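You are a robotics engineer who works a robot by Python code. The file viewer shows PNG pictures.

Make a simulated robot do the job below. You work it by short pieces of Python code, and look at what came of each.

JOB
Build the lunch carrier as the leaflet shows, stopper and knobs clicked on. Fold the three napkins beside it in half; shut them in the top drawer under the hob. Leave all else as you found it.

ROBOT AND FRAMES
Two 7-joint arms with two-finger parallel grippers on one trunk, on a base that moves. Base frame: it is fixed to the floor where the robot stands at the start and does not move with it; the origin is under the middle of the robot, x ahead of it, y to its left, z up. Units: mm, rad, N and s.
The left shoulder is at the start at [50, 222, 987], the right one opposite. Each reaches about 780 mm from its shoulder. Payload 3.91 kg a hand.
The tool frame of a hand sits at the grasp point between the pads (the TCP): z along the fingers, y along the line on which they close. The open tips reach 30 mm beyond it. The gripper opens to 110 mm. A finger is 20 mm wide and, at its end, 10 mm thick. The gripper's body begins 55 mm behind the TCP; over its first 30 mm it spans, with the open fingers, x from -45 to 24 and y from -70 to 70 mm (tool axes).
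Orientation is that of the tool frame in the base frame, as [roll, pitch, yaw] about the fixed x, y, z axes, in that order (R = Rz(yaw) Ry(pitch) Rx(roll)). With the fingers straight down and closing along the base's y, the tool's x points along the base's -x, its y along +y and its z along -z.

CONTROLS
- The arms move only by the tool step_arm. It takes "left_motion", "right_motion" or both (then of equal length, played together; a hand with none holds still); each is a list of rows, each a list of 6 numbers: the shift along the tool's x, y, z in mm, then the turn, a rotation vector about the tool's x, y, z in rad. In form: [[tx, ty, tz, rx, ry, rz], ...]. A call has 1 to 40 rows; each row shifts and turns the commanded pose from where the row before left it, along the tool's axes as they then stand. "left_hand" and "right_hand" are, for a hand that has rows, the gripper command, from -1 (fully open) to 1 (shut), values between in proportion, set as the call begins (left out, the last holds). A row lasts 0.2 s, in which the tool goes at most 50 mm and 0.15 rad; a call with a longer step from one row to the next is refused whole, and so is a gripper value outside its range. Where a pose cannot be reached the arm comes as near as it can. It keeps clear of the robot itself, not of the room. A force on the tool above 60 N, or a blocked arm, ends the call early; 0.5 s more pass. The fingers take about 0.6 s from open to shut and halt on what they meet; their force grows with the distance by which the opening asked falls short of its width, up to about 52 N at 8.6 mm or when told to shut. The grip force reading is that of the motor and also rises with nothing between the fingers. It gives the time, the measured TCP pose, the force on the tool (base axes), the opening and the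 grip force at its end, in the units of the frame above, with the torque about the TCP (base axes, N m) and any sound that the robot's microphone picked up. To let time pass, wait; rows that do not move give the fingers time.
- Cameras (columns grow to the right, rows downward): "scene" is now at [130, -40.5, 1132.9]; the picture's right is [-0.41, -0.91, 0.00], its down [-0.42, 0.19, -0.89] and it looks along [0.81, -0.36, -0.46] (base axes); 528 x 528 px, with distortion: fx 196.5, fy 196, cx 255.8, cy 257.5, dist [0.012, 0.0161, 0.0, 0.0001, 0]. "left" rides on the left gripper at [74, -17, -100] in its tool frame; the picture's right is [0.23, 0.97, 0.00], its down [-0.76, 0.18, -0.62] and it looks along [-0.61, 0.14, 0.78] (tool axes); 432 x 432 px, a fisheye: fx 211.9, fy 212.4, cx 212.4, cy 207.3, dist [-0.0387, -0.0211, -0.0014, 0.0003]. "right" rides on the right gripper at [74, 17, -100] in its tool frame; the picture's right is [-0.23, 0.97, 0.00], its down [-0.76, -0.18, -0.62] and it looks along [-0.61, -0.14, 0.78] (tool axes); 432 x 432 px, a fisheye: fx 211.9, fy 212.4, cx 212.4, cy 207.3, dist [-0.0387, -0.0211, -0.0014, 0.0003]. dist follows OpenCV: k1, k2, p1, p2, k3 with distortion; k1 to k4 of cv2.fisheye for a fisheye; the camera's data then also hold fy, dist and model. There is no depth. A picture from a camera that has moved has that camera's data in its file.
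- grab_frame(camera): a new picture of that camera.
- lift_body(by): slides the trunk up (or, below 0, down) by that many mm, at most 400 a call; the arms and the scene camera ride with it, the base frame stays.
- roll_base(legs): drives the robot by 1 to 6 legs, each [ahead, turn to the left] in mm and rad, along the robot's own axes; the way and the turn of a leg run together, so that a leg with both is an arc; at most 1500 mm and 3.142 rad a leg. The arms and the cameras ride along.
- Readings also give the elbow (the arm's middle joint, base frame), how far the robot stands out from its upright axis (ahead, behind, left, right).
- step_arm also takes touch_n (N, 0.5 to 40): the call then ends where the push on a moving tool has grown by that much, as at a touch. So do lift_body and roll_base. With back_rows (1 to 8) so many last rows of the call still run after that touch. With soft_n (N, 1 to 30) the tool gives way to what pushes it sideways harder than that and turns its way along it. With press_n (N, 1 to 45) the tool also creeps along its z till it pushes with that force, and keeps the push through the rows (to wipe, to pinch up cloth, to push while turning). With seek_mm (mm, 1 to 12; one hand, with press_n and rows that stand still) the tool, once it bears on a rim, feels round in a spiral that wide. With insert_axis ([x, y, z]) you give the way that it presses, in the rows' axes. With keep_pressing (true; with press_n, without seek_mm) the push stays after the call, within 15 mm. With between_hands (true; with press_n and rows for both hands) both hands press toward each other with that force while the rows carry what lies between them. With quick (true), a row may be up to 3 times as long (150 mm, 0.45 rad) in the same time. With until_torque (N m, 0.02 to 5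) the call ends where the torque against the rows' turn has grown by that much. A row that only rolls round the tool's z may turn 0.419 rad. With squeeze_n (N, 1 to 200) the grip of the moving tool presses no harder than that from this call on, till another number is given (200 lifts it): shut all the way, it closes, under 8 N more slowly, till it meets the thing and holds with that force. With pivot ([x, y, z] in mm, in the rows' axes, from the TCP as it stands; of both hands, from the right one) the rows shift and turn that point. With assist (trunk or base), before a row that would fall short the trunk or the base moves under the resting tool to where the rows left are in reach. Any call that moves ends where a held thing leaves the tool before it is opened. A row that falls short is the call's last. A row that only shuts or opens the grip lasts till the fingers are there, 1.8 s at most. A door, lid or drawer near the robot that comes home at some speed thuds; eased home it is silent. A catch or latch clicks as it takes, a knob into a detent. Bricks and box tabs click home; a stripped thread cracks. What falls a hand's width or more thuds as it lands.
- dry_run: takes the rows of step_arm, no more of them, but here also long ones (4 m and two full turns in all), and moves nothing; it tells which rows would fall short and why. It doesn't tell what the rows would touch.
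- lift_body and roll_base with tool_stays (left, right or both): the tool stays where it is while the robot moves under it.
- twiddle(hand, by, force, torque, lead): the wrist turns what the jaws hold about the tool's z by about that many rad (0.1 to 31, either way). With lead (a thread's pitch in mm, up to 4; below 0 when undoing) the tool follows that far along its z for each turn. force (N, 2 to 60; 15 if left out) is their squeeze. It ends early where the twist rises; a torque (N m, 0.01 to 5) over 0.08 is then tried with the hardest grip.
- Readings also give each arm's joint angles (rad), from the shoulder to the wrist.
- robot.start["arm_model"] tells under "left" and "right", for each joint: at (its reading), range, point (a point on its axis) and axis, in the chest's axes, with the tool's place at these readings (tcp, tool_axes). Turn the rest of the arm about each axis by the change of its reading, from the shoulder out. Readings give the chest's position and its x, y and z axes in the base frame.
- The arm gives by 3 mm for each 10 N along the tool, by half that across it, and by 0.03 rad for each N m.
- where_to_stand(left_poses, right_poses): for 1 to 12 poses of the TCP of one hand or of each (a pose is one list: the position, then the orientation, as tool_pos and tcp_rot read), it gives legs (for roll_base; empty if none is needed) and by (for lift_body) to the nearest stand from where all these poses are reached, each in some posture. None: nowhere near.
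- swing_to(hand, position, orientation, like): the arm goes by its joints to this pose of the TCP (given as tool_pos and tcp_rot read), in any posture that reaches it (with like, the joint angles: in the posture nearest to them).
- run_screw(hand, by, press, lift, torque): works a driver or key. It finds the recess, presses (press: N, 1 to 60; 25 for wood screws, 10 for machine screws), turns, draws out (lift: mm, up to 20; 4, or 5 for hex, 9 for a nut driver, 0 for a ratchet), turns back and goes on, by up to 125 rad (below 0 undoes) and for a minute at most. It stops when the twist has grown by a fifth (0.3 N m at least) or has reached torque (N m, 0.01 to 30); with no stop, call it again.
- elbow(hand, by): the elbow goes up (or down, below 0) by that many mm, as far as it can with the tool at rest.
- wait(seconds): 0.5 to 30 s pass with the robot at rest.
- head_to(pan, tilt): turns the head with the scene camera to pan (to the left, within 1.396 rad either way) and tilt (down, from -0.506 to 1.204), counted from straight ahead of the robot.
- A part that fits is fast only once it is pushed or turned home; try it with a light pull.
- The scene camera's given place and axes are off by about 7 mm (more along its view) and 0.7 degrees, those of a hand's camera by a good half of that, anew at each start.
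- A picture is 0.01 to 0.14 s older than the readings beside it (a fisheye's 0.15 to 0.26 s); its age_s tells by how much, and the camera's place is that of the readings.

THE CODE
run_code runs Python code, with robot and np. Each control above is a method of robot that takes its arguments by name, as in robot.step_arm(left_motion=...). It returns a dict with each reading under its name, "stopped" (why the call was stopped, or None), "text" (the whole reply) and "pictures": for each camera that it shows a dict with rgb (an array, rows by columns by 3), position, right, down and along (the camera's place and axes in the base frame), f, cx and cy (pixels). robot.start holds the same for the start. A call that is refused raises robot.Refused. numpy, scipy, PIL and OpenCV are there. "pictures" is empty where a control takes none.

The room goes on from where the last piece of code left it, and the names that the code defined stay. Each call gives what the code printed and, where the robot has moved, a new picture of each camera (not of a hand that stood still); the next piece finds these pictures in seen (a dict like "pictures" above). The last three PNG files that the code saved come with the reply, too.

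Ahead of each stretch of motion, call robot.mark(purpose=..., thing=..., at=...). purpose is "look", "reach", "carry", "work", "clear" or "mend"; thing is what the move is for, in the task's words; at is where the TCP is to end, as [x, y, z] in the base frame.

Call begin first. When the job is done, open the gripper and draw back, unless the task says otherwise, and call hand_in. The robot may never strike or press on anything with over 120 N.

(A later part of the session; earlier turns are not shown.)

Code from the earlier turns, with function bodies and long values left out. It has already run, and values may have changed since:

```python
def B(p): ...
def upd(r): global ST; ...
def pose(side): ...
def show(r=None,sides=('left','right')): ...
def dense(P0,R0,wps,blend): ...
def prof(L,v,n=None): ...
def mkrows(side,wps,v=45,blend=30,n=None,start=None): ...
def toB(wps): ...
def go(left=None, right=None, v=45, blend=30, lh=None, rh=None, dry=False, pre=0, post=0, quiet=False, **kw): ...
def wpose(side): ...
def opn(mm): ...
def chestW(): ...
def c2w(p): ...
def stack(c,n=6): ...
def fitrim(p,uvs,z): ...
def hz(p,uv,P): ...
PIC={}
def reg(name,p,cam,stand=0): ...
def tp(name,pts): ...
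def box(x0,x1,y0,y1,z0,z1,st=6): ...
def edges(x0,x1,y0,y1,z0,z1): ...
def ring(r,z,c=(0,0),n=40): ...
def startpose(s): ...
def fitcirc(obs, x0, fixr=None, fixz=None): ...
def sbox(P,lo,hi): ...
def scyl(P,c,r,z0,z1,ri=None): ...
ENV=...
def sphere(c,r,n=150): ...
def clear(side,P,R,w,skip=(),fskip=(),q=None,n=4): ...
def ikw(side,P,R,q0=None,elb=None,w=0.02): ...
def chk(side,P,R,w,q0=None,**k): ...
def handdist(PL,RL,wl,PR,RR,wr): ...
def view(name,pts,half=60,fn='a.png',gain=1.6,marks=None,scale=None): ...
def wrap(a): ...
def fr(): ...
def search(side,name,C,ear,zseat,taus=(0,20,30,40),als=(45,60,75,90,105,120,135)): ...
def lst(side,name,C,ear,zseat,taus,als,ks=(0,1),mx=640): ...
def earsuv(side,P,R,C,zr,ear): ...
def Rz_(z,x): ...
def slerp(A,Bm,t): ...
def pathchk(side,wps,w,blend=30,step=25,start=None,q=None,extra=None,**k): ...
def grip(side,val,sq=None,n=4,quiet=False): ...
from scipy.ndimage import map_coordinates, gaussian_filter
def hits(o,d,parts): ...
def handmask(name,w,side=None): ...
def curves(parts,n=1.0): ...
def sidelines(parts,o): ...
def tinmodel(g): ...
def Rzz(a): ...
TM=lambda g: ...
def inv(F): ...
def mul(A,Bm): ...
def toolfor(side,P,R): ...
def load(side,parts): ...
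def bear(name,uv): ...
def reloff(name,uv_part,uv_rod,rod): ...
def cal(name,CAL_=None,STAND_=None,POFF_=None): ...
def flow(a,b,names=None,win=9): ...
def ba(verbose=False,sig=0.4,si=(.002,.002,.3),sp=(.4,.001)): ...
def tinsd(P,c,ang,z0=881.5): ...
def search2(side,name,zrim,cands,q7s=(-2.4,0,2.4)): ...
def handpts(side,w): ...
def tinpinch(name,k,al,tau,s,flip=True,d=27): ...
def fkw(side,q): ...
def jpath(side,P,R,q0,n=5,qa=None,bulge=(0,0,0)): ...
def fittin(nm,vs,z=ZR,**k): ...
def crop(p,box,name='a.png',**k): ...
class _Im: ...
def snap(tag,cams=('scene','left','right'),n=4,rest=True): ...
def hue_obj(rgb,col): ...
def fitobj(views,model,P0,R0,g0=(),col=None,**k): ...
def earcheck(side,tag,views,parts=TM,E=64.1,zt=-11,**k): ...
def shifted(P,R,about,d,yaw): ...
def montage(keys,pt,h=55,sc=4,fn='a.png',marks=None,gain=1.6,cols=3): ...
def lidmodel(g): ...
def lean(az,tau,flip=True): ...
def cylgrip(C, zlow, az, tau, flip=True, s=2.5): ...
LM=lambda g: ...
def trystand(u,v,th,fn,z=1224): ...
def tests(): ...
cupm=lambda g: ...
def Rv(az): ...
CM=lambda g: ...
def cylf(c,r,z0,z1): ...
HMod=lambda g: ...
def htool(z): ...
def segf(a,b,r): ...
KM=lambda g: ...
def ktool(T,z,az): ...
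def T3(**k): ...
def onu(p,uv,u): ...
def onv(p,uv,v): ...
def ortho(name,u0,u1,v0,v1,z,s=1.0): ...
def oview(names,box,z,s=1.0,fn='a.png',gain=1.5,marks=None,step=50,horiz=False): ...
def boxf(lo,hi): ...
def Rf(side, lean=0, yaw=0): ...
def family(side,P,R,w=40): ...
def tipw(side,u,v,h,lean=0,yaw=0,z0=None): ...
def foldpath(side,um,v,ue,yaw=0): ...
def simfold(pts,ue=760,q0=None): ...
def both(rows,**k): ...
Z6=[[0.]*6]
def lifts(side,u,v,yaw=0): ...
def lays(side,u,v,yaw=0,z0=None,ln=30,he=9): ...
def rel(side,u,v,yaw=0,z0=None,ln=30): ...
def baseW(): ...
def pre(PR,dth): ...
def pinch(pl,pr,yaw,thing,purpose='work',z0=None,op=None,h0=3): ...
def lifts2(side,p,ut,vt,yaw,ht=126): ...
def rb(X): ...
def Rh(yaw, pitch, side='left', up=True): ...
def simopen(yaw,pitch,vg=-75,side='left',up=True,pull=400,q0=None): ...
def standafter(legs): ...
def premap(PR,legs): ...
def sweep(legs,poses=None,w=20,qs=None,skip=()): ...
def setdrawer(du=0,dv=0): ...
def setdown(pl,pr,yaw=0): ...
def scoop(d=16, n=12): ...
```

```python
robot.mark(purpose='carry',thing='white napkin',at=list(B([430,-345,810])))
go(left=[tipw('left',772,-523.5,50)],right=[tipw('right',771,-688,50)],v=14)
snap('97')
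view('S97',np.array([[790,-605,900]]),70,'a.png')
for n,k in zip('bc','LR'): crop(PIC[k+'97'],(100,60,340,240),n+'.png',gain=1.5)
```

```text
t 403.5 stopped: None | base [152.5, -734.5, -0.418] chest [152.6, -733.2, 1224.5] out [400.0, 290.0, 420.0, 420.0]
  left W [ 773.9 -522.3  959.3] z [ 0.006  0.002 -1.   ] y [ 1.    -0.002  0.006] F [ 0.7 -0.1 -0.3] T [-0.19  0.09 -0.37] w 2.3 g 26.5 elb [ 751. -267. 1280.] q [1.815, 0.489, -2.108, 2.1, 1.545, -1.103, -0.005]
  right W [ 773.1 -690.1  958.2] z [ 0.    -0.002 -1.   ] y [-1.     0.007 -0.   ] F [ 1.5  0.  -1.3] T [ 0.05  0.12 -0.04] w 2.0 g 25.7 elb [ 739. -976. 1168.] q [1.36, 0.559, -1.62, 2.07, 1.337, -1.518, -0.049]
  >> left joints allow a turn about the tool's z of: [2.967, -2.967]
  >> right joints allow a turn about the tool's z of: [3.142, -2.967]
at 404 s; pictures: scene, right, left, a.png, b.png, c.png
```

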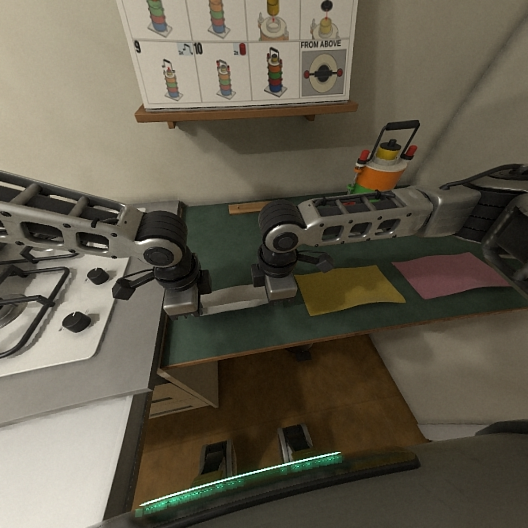

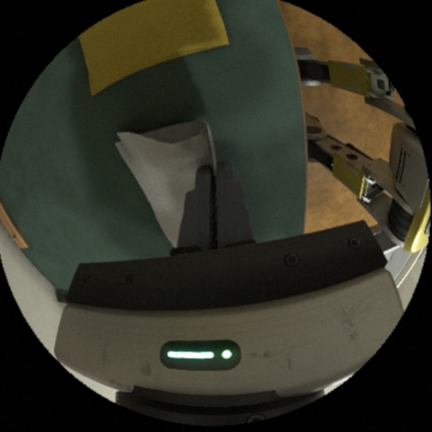

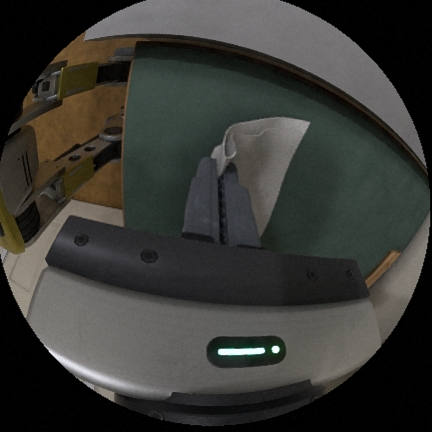

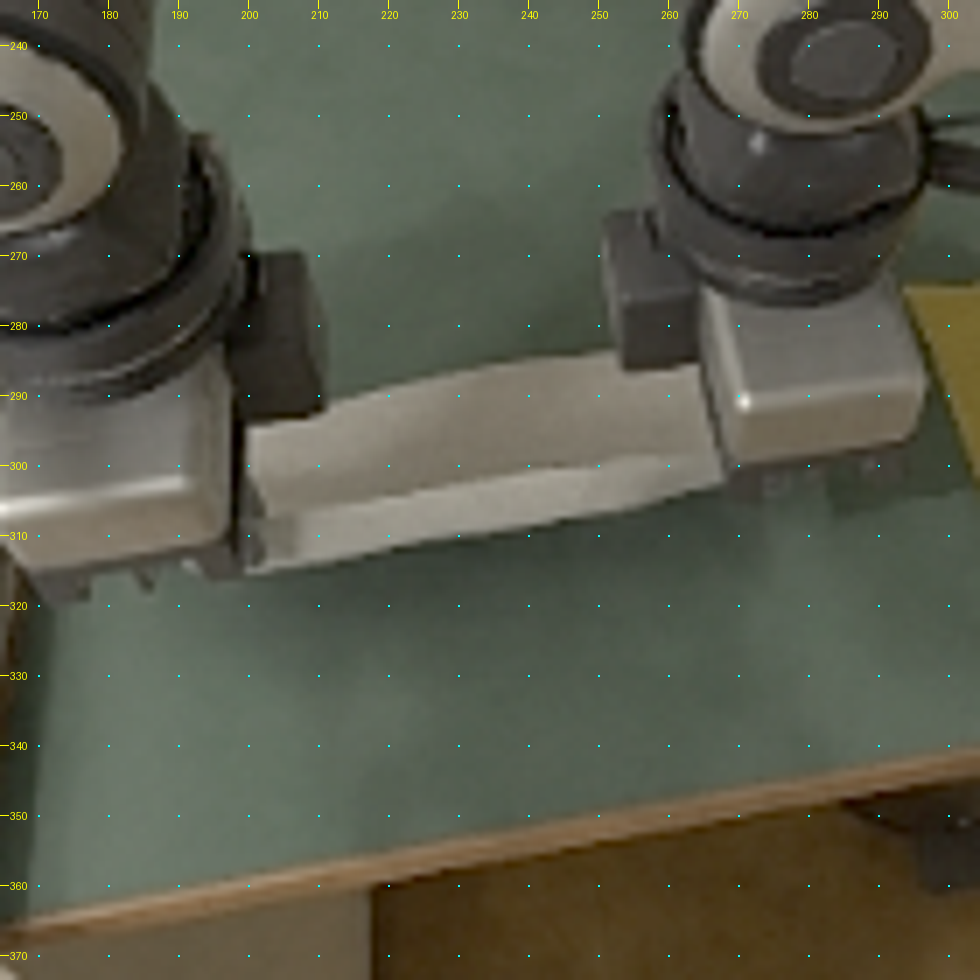

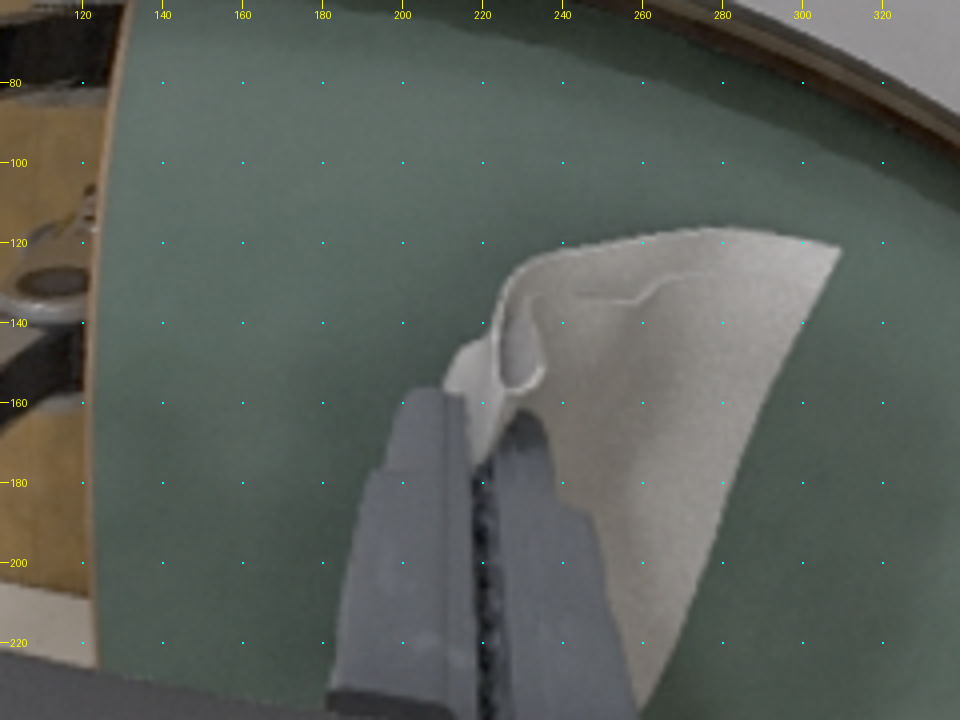

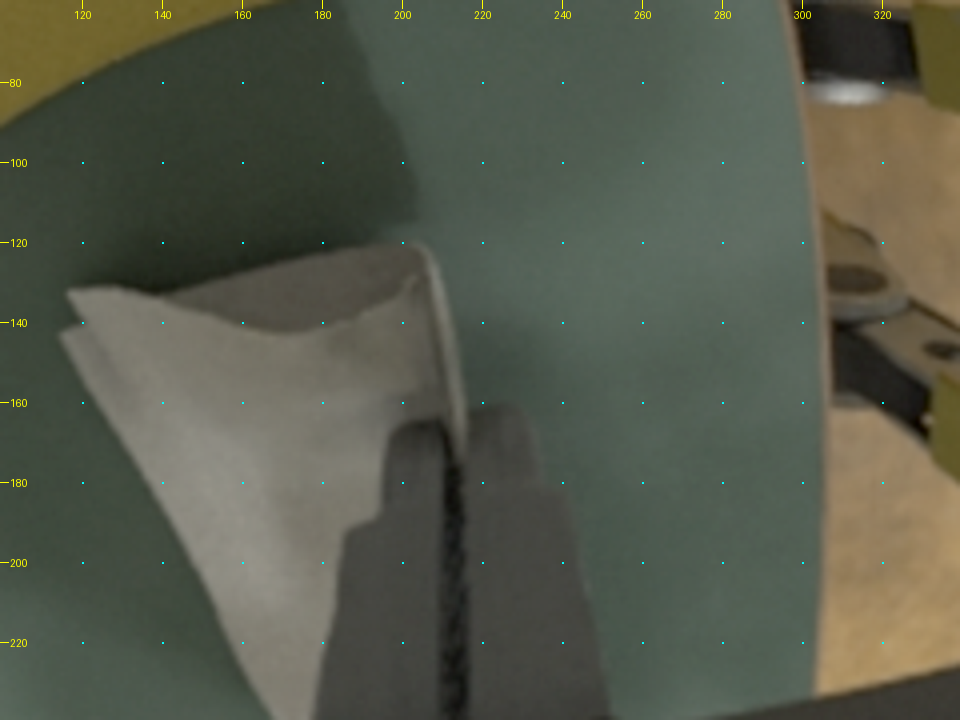

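```python
go(left=[tipw('left',790,-522.5,165,6)],right=[tipw('right',790,-689.5,165,6)],v=22)
snap('98')
view('S98',np.array([[790,-605,990]]),70,'a.png')
for n,k in zip('bc','LR'): crop(PIC[k+'98'],(100,40,340,240),n+'.png',gain=1.5)
legs=[[0,1.575]];sweep(legs,w=3)
```

```text
t 405.8 stopped: None | base [152.5, -734.5, -0.418] chest [152.6, -733.3, 1224.9] out [400.0, 290.0, 430.0, 420.0]
  left W [ 787.2 -522.3 1076.3] z [ 0.097  0.002 -0.995] y [0.995 0.    0.097] F [ 1.7 -0.   0.4] T [-0.07  0.16 -0.32] w 2.3 g 27.1 elb [ 721. -248. 1341.] q [2.058, 0.56, -1.936, 2.14, 1.777, -1.276, -0.075]
  right W [ 787.2 -688.7 1076.4] z [ 0.102 -0.002 -0.995] y [-0.995 -0.002 -0.102] F [ 2.3 -1.3 -0.4] T [0.1  0.19 0.05] w 2.0 g 25.0 elb [ 745. -974. 1229.] q [1.576, 0.552, -1.429, 2.114, 1.546, -1.691, -0.023]
  >> left joints allow a turn about the tool's z of: [2.967, -3.491]
  >> right joints allow a turn about the tool's z of: [2.967, -2.967]
end [ 434. -612.    0.] 1.569 corner 317.0 [((54.0, 6), ('right', 'elbow', 'leaflet')), ((67.0, 6), ('right', 'elbow', 'shelf')), ((75.0, 6), ('right', 'fore', 'leaflet')), ((88.0, 6), ('right', 'fore', 'shelf')), ((102.0, 4), ('left', 'fing', 'hob')), ((102.0, 8), ('right', 'fing', 'hob'))]
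at 407 s; pictures: scene, right, left, a.png, b.png, c.png
```

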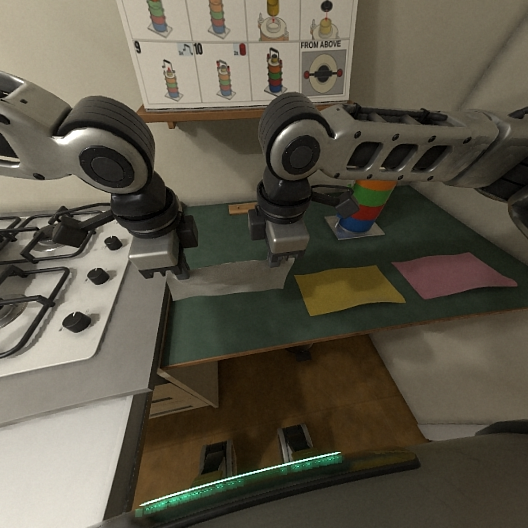

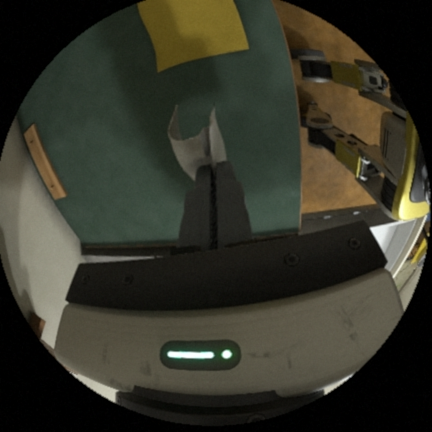

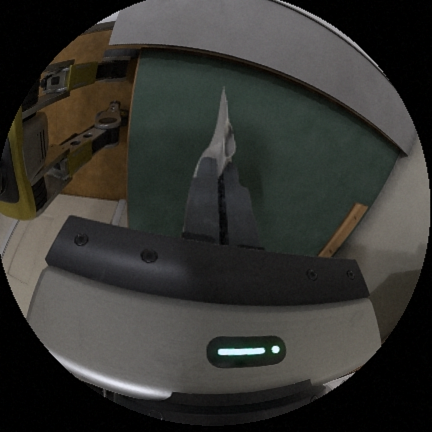

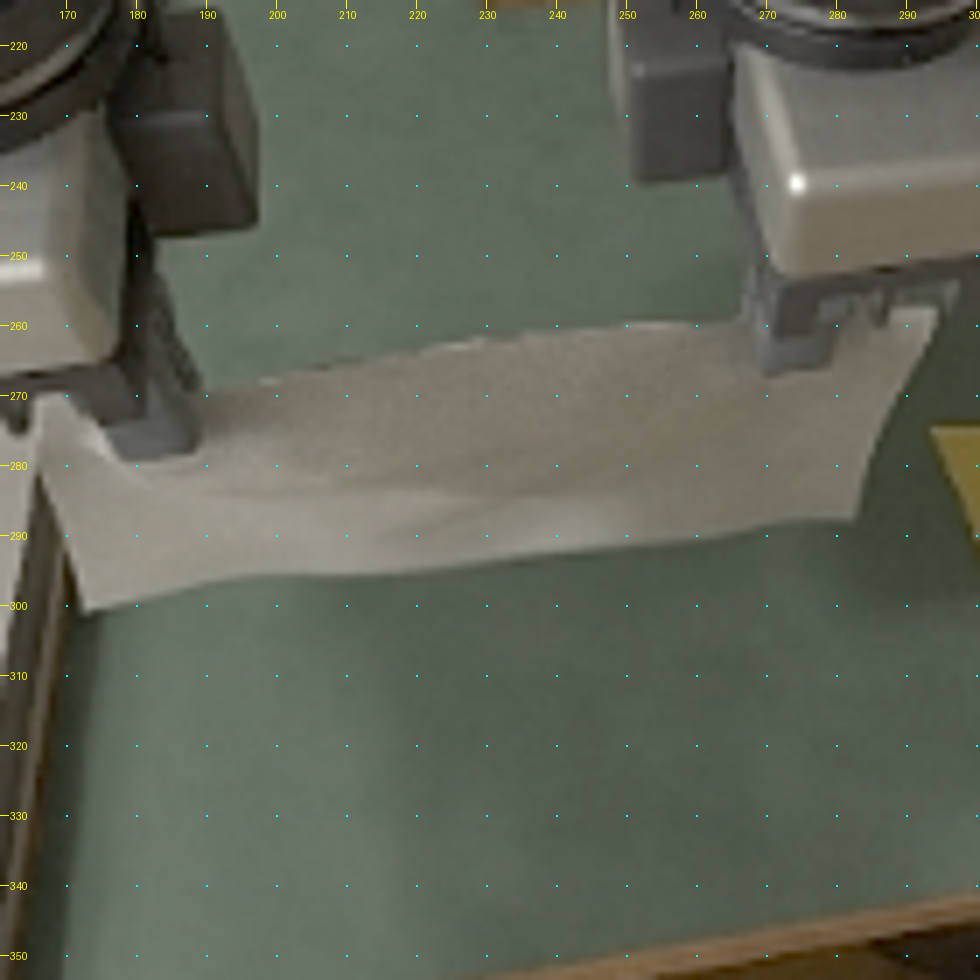

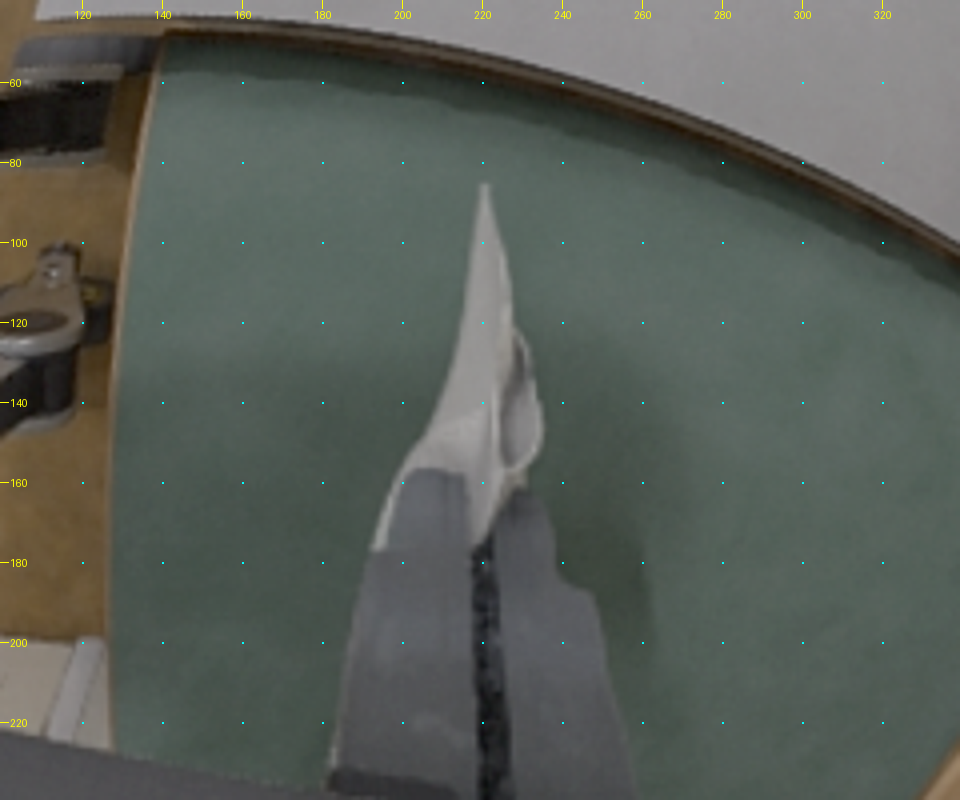

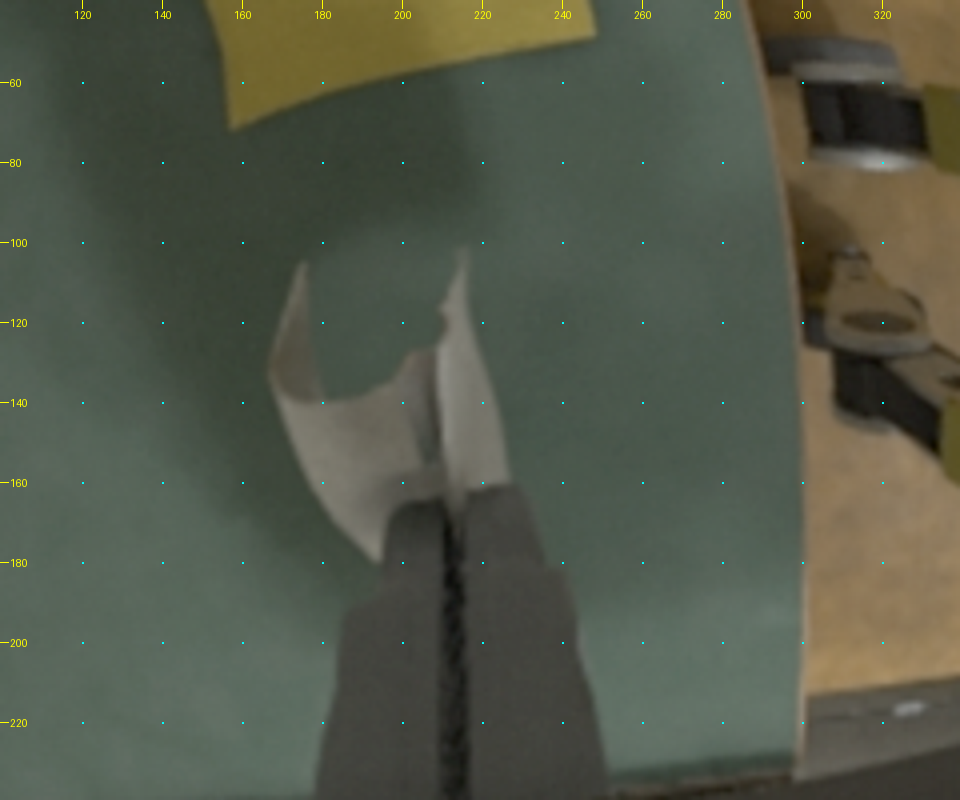

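```python
print(T3(S98=(172.5,301),L98=(220.5,85)),T3(S98=(282.3,288),R98=(215.5,100.5)))
r=upd(robot.roll_base(legs=legs));show(r);print(baseW())
snap('99')
oview(['S99','L99','R99'],(150,750,-480,400),769,0.5,gain=1.0,horiz=True,step=100)
oview(['L99'],(200,400,-420,-100),769,3,gain=1.0,fn='b.png')
oview(['R99'],(500,760,-470,-100),909,2.5,gain=1.0,fn='c.png')
```

```text
(array([ 795.426, -472.112,  950.38 ]), [0.5, 0.9]) (array([ 792.941, -721.444,  940.098]), [0.7, 1.4])
t 412.9 stopped: None | base [147.7, -730.7, 1.163] chest [152.7, -733.3, 1224.9] out [400.0, 290.0, 430.0, 420.0]
  left W [ 343.  -257.4 1075.8] z [-0.003  0.097 -0.995] y [-0.007  0.995  0.097] F [-0.4  1.7  0.9] T [-0.26 -0.15 -0.27] w 2.0 g 26.7 elb [  69. -326. 1341.] q [2.056, 0.559, -1.936, 2.14, 1.773, -1.276, -0.075]
  right W [ 509.1 -256.8 1076. ] z [ 0.001  0.106 -0.994] y [ 0.012 -0.994 -0.106] F [-0.1  2.9 -0.9] T [-0.25 -0.   -0.08] w 2.0 g 25.3 elb [ 794. -297. 1229.] q [1.576, 0.552, -1.431, 2.117, 1.543, -1.691, -0.024]
(array([ 427.944, -610.411,    0.   ]), 1.575)
at 414 s; pictures: scene, right, left, a.png, b.png, c.png
```

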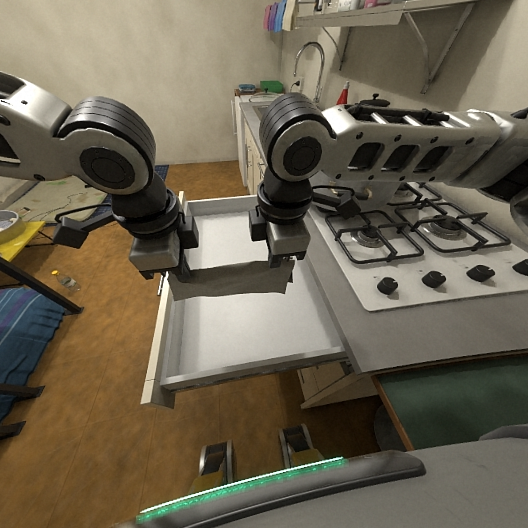

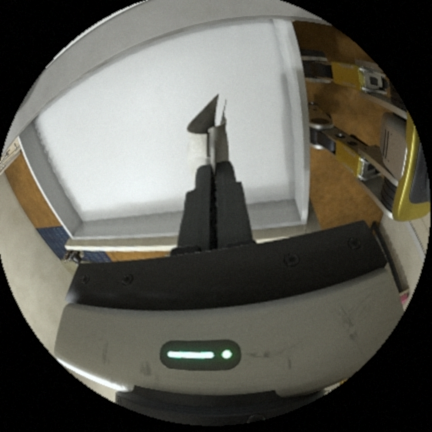

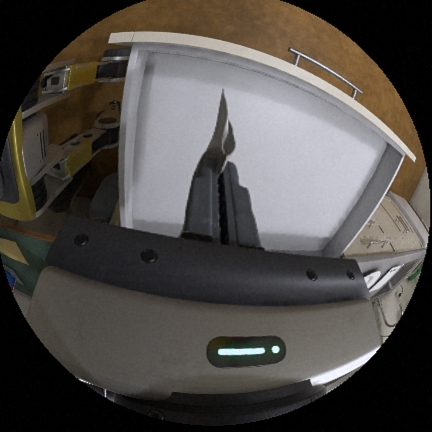

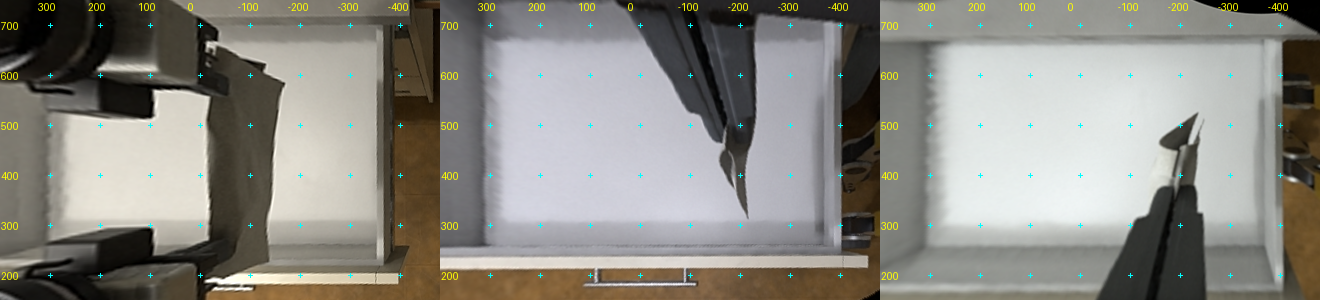

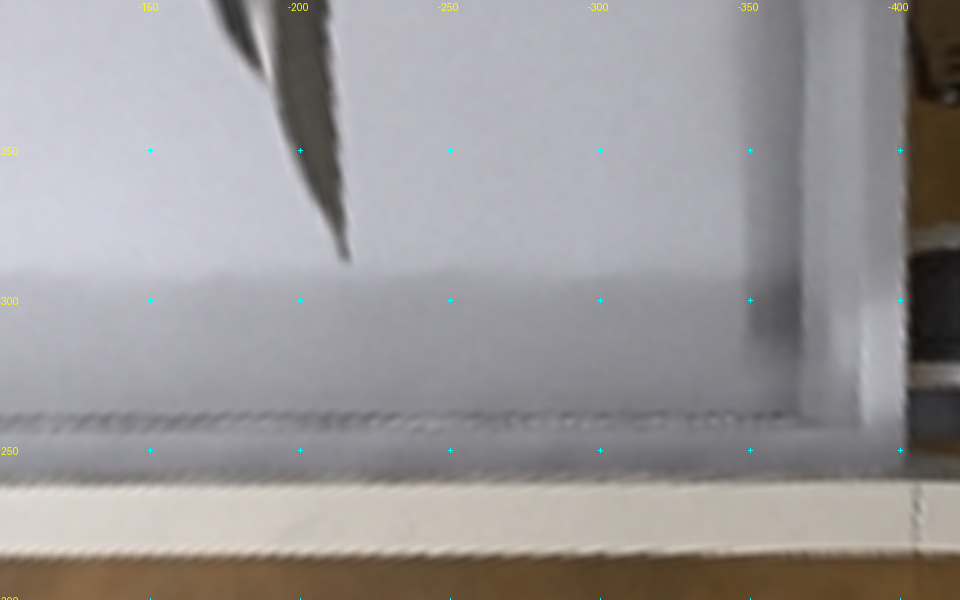

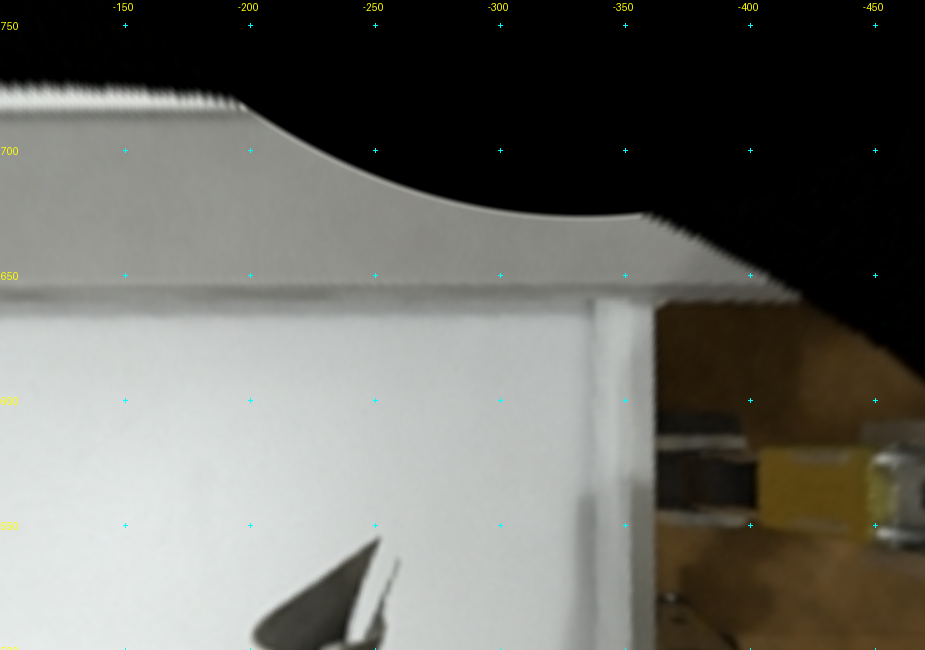

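```python
for n,(v0,v1) in (('L99',(-330,-240)),('R99',(-120,0)),('S99',(-320,-220)),('L92',(-330,-200))):
    for (u0,u1) in ((245,285),(290,330)):
        a=ortho(n,u0,u1,v0,v1,769,2).astype(float).mean((1,2))[::-1];us=np.arange(u1,u0,-.5)[::-1]
        g=np.gradient(gaussian_filter(a,2))
        print(n,cal(n)['position'].round(),'min',us[np.argmin(gaussian_filter(a,1))],'grad+',us[np.argmax(g)],'grad-',us[np.argmin(g)])
oview(['R99'],(200,400,-420,0),769,2.5,gain=1.0,fn='b.png')
```

```text
L99 [ 273. -286. 1172.] min 245.5 grad+ 263.5 grad- 260.0
L99 [ 273. -286. 1172.] min 290.5 grad+ 309.0 grad- 330.0
R99 [ 581. -282. 1172.] min 252.5 grad+ 260.5 grad- 250.0
R99 [ 581. -282. 1172.] min 290.5 grad+ 314.0 grad- 330.0
S99 [ 441. -486. 1338.] min 260.5 grad+ 263.0 grad- 252.5
S99 [ 441. -486. 1338.] min 290.5 grad+ 310.5 grad- 330.0
L92 [ 355. -275. 1083.] min 259.5 grad+ 262.0 grad- 257.0
L92 [ 355. -275. 1083.] min 290.5 grad+ 308.5 grad- 323.0
at 414 s; pictures: b.png
```

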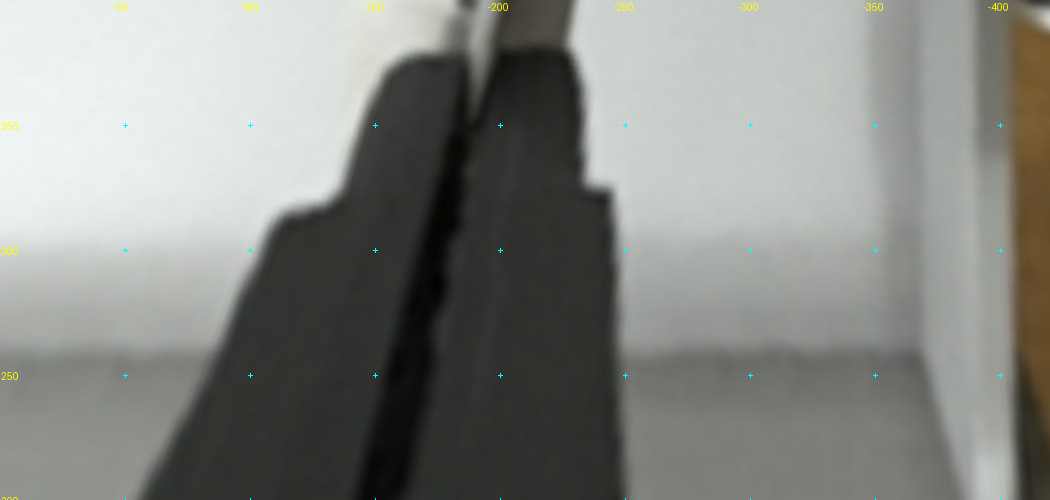

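```python
ZD=770.5;setdrawer(-31,3);ENV['counter']=boxf((646,-436,870),(1258,900,910))
def dpaths(ul,ur,ve,ln,br=18,ln0=None,he=10):
    ln0=ln if ln0 is None else ln0
    out={}
    for s,u in (('left',ul),('right',ur)):
        T=lambda sv,h,l:tipw(s,u,ve+sv,h,l,90,ZD)
        f=lambda t:ln0+(ln-ln0)*t
        out[s]=([T(138,124,ln0)],[T(122,104,f(.1)),T(95,88,f(.25)),T(62,60,f(.5)),T(30,30,f(.75)),T(10,14,ln),T(0,he,ln)],[T(-6,he+2,ln),T(-br,he+5,ln),T(-br,50,ln),T(-br+10,175,0)])
    return out
def dcheck(pp):
    for s in pp:
        a,b,c=pp[s];q=pathchk(s,a+b,3,step=10,blend=10,skip=('dfloor',));pathchk(s,c,20,step=6,blend=6,start=b[-1],q=q,skip=('dfloor',))
    go(left=sum(pp['left'],[]),right=sum(pp['right'],[]),dry=True,v=30,blend=6)
pp=dpaths(343,509.5,-304,8);dcheck(pp)
```

```text
left len 359 ikerr 0 qend [ 1.42  0.37 -2.29  2.02  0.87 -1.02  0.38] limit margin [0.91 0.77 0.28 0.37 1.09 0.73 2.62] elb [ 116. -284. 1170.] 
    [((9.5, 1.0), ('body', 'dside')), ((21.8, 1.0), ('cam', 'panel')), ((36.8, 1.0), ('fing', 'dside')), ((44.6, 1.0), ('cam', 'dfront')), ((66.3, 0.89), ('body', 'dfront'))]
left len 183 ikerr 0 qend [ 1.81  0.52 -2.04  2.25  1.51 -1.17  0.12] limit margin [1.16 0.77 0.27 0.26 1.35 0.84 2.56] elb [  78. -300. 1278.] 
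    [((9.5, 0.0), ('body', 'dside')), ((12.0, 0.13), ('fing', 'dside')), ((21.8, 0.0), ('cam', 'panel')), ((44.6, 0.0), ('cam', 'dfront')), ((70.4, 0.23), ('body', 'dfront'))]
right len 359 ikerr 0 qend [ 1.04  0.51 -1.86  1.99  0.76 -1.32  0.11] limit margin [1.39 0.89 0.71 0.4  1.32 0.32 2.74] elb [ 785. -331. 1085.] 
    [((9.5, 1.0), ('body', 'dside')), ((26.1, 1.0), ('cam', 'counter')), ((36.8, 1.0), ('fing', 'dside')), ((45.4, 1.0), ('cam', 'dside')), ((75.8, 0.89), ('cam', 'hob'))]
right len 183 ikerr 0 qend [ 1.33  0.57 -1.56  2.23  1.33 -1.6   0.09] limit margin [1.64 0.91 0.7  0.28 1.53 0.41 2.83] elb [ 798. -306. 1161.] 
    [((9.5, 0.0), ('body', 'dside')), ((12.0, 0.13), ('fing', 'dside')), ((26.1, 0.0), ('cam', 'counter')), ((45.4, 0.0), ('cam', 'dside')), ((76.9, 0.26), ('cam', 'hob'))]
dry 20 every row is in reach
at 414 s; pictures: scene
```

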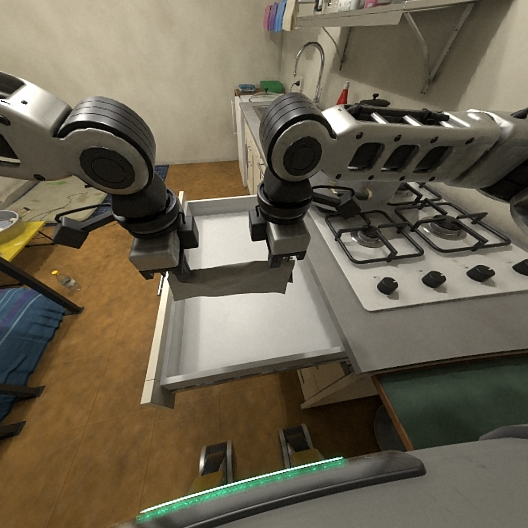

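```python
pp=dpaths(343,509.5,-303,5,ln0=12)
go(left=pp['left'][0],right=pp['right'][0],v=22)
snap('100')
view('S100',np.array([[430,-165,830]]),60,'a.png',gain=1.2)
for n,k in zip('bc','LR'): crop(PIC[k+'100'],(100,40,340,240),n+'.png',gain=1.2)
```

```text
t 416.0 stopped: None | base [147.6, -730.7, 1.163] chest [152.5, -733.3, 1225.0] out [480.0, 290.0, 400.0, 400.0]
  left W [ 343.4 -171.2  923.9] z [ 0.002  0.21  -0.978] y [0.001 0.978 0.21 ] F [0.1 0.7 0.3] T [-0.13 -0.15 -0.12] w 2.0 g 26.4 elb [ 104. -284. 1253.] q [1.712, 0.426, -2.138, 1.819, 1.333, -1.012, -0.093]
  right W [ 510.  -171.   923.8] z [ 0.002  0.21  -0.978] y [ 0.002 -0.978 -0.21 ] F [1.8 1.2 0.1] T [-0.02  0.15  0.09] w 2.0 g 25.3 elb [ 781. -299. 1155.] q [1.312, 0.501, -1.644, 1.796, 1.096, -1.386, -0.216]
  >> left joints allow a turn about the tool's z of: [2.967, -3.142]
  >> right joints allow a turn about the tool's z of: [4.189, -2.967]
at 417 s; pictures: scene, right, left, a.png, b.png, c.png
```

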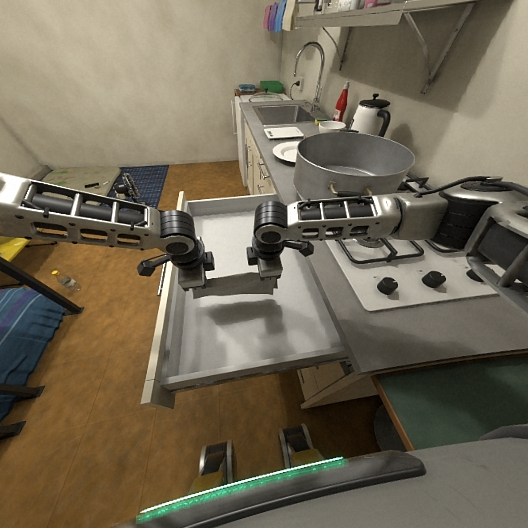

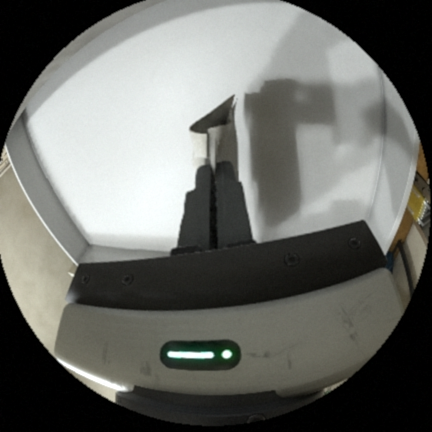

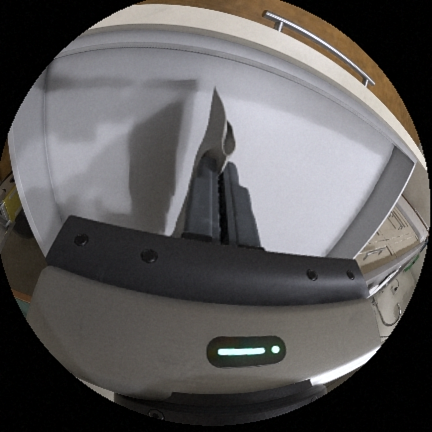

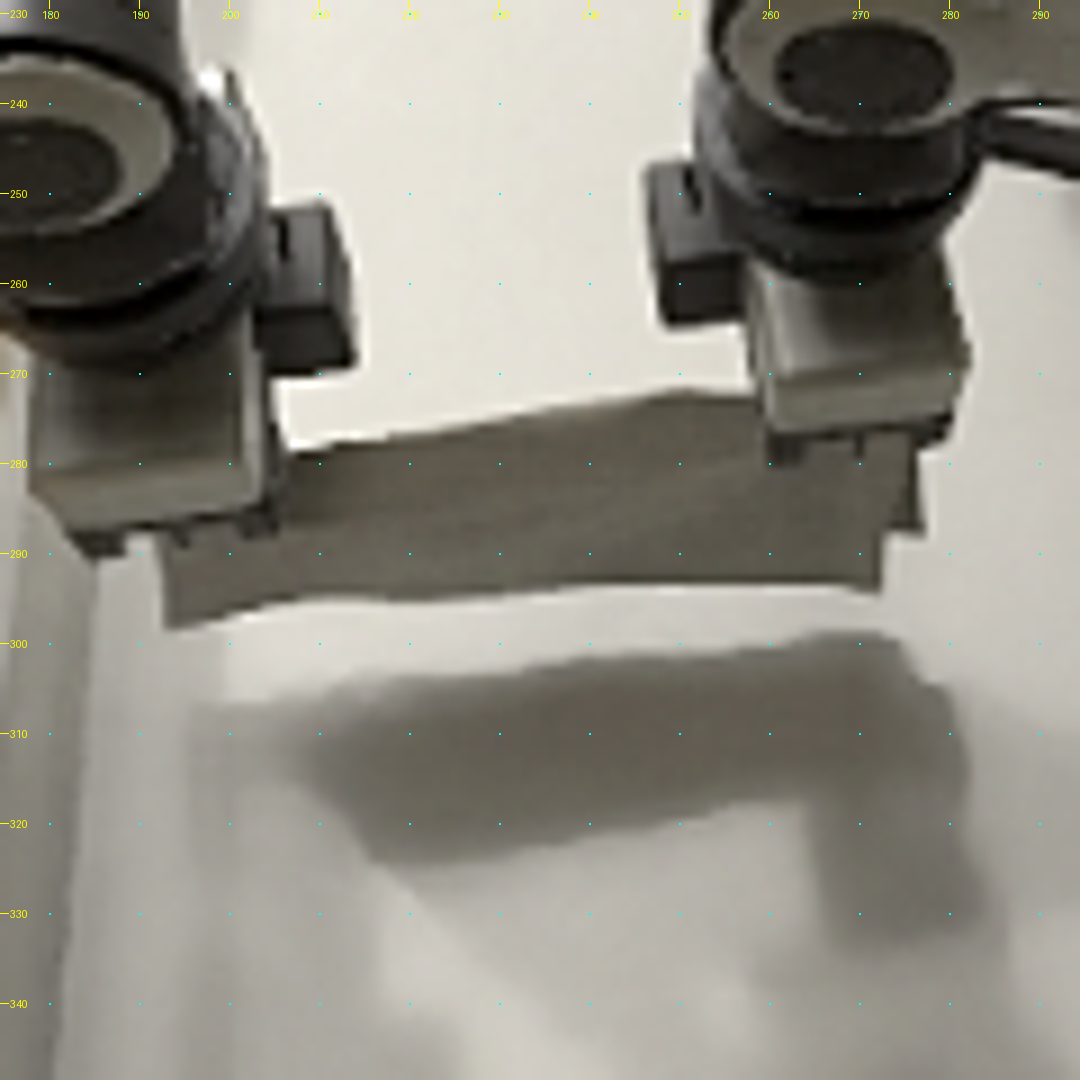

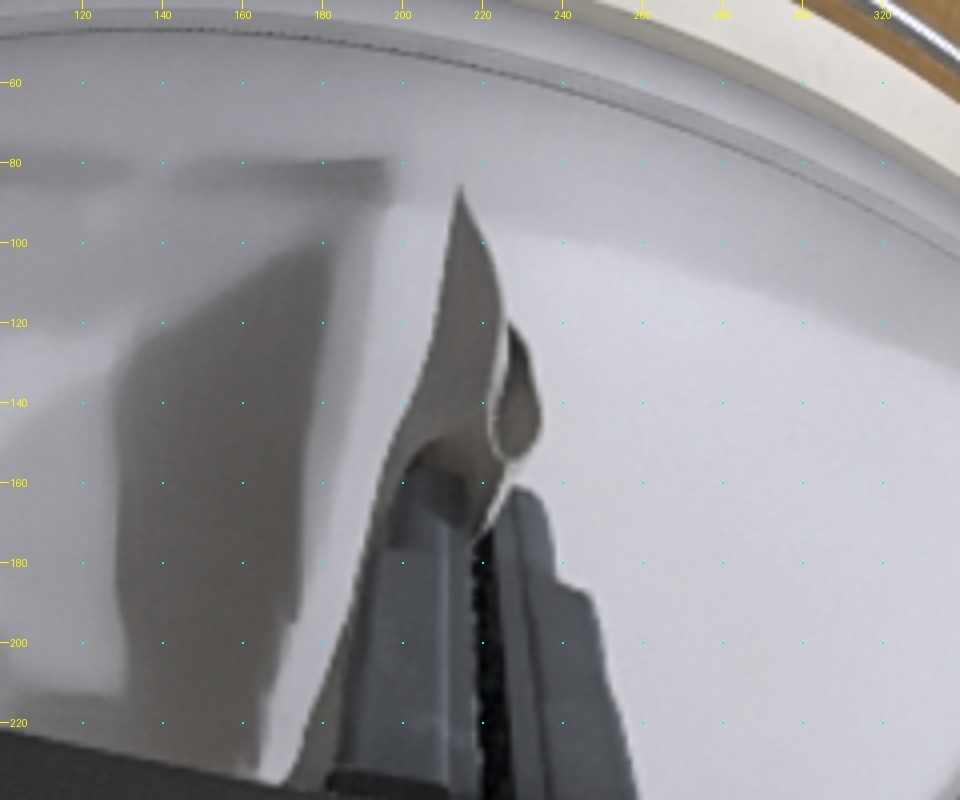

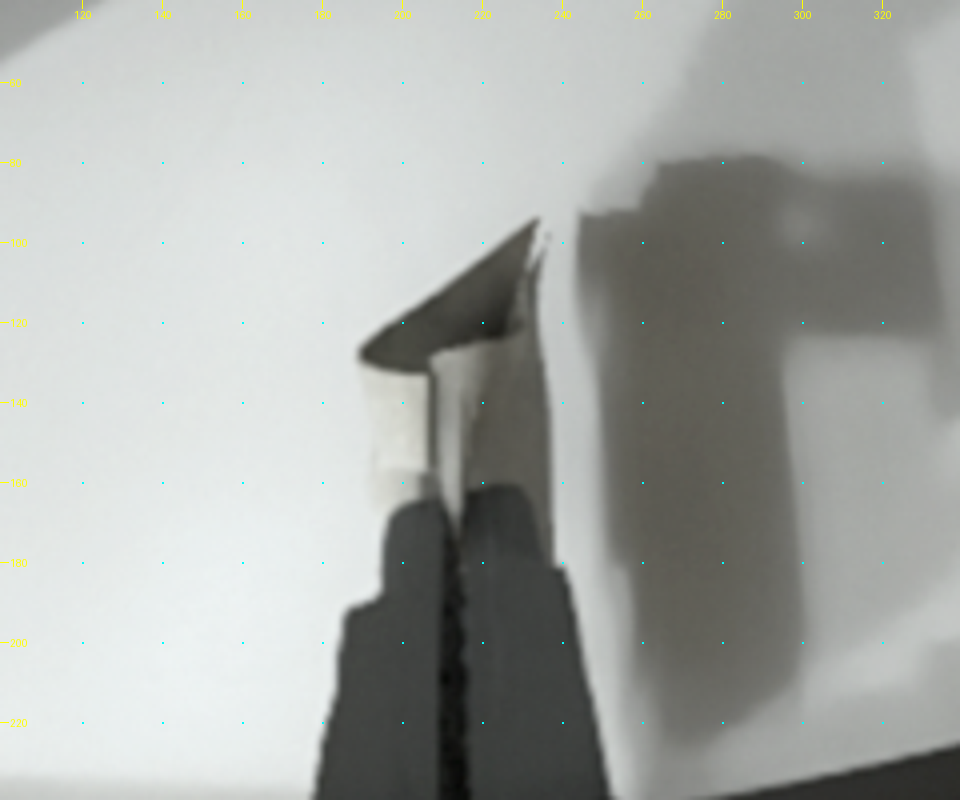

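```python
go(left=pp['left'][1],right=pp['right'][1],v=17,blend=12)
snap('101')
oview(['S101','L101','R101'],(260,600,-380,-140),772,1.4,gain=1.0,horiz=True)
for n,k in zip('bc','LR'): crop(PIC[k+'101'],(60,60,380,260),n+'.png',gain=1.2)
```

```text
t 419.3 stopped: None | base [147.6, -730.7, 1.163] chest [152.5, -733.3, 1225.4] out [390.0, 290.0, 400.0, 410.0]
  left W [ 342.7 -306.1  810.9] z [ 0.002  0.088 -0.996] y [-0.002  0.996  0.088] F [2.2 2.9 1.4] T [-0.5   0.3   0.15] w 2.0 g 26.4 elb [ 106. -289. 1163.] q [1.391, 0.41, -2.232, 1.988, 0.949, -1.025, 0.274]
  right W [ 508.7 -306.2  810.4] z [ 0.     0.088 -0.996] y [-0.003 -0.996 -0.088] F [ 2.3  1.8 -0.6] T [-0.13  0.39  0.03] w 2.0 g 25.1 elb [ 784. -330. 1087.] q [1.051, 0.51, -1.84, 1.962, 0.838, -1.309, 0.061]
  >> left joints allow a turn about the tool's z of: [3.491, -4.014]
  >> right joints allow a turn about the tool's z of: [3.84, -3.491]
at 420 s; pictures: scene, right, left, a.png, b.png, c.png
```

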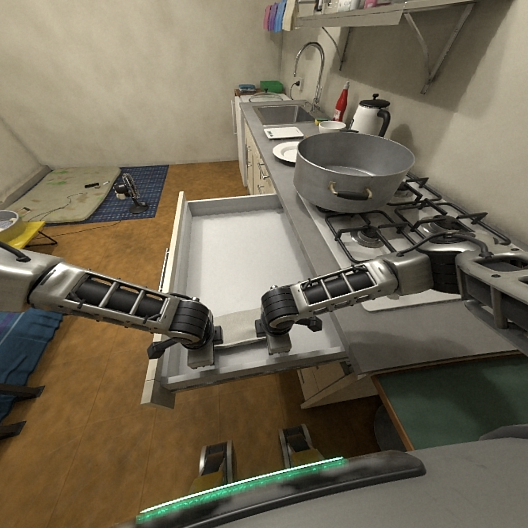

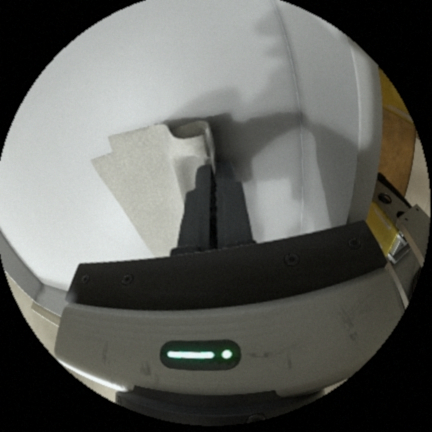

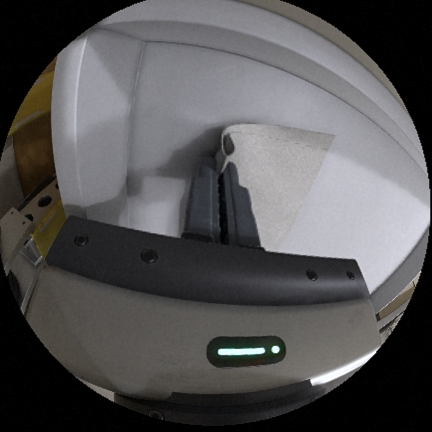

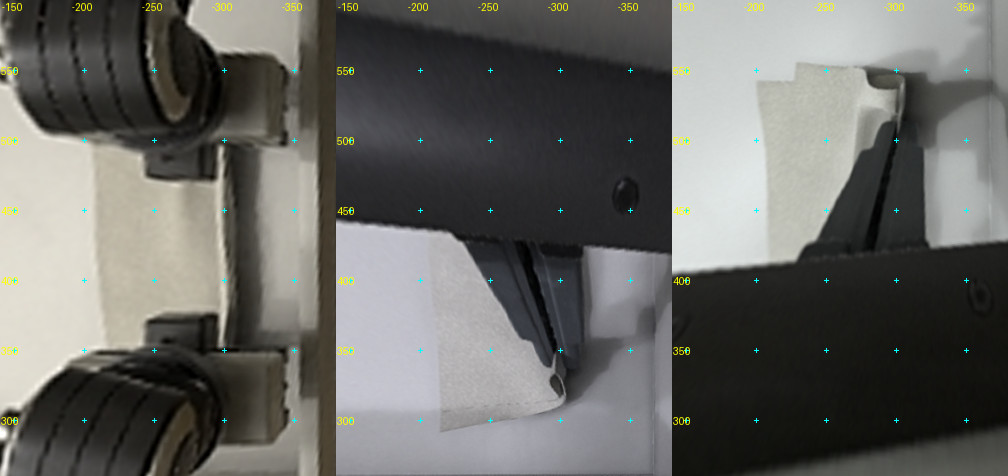

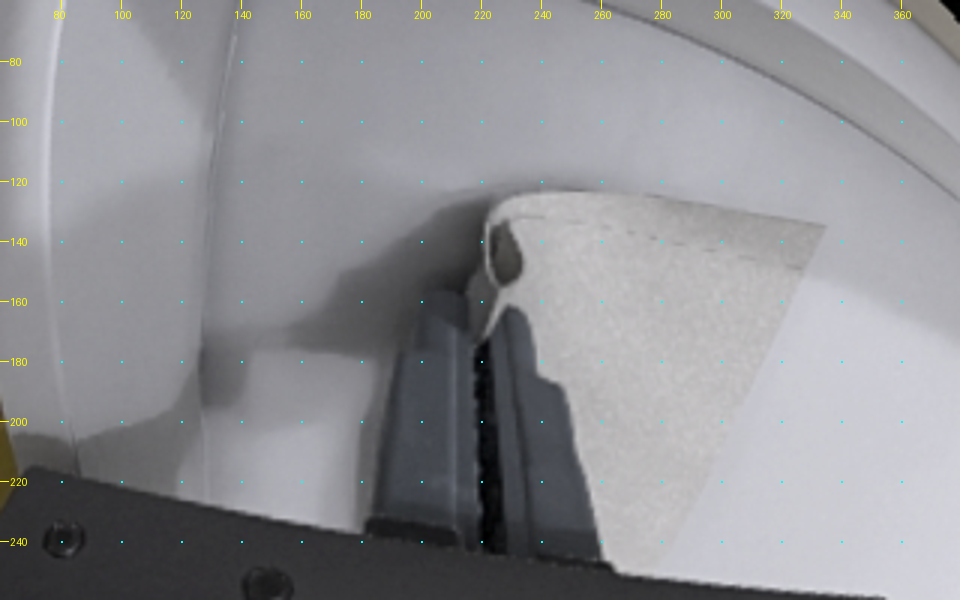

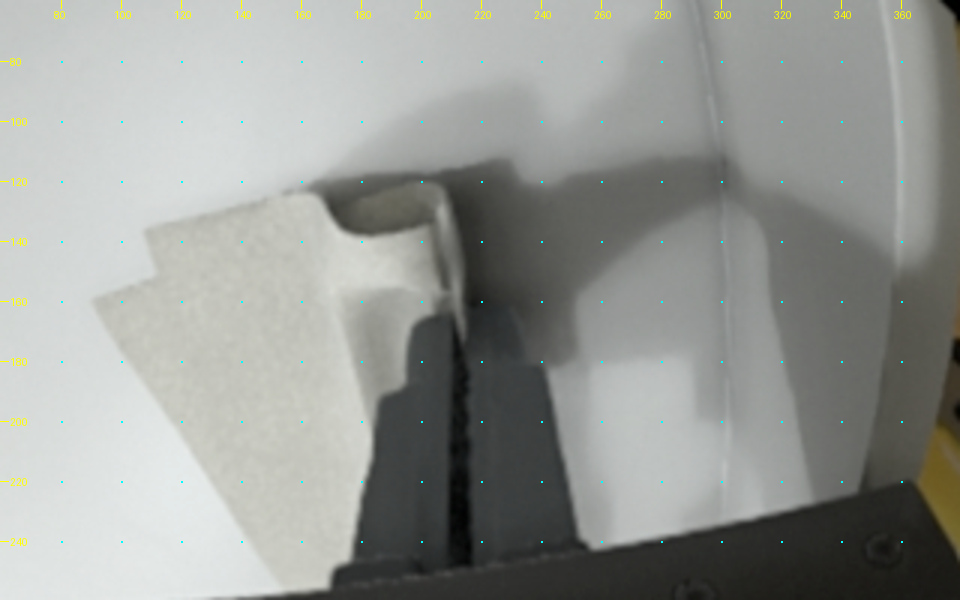

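```python
robot.mark(purpose='clear',thing='white napkin',at=list(B([343,-320,850])))
go(left=pp['left'][2][:3],right=pp['right'][2][:3],v=13,blend=6,lh=opn(20),rh=opn(20),pre=2)
snap('102')
oview(['S102','L102','R102'],(260,600,-380,-140),772,1.4,gain=1.0,horiz=True)
for n,k in zip('bc','LR'): crop(PIC[k+'102'],(60,60,380,260),n+'.png',gain=1.0)
```

```text
t 422.1 stopped: None | base [147.6, -730.7, 1.163] chest [152.6, -733.2, 1224.5] out [390.0, 290.0, 400.0, 420.0]
  left W [ 343.4 -322.7  850.5] z [-0.007  0.089 -0.996] y [-0.001  0.996  0.089] F [-1.5  2.  -0.8] T [-0.24 -0.17 -0.19] w 20.0 g 0.1 elb [ 102. -286. 1187.] q [1.478, 0.428, -2.21, 2.135, 0.998, -1.101, 0.333]
  right W [ 509.9 -323.   850.6] z [ 0.     0.088 -0.996] y [-0.003 -0.996 -0.088] F [ 1.9  0.8 -0.7] T [-0.04  0.2  -0.07] w 20.0 g 0.1 elb [ 792. -327. 1099.] q [1.096, 0.541, -1.801, 2.115, 0.878, -1.412, 0.122]
  >> left joints allow a turn about the tool's z of: [3.491, -4.014]
  >> right joints allow a turn about the tool's z of: [3.84, -3.665]
at 423 s; pictures: scene, right, left, a.png, b.png, c.png
```

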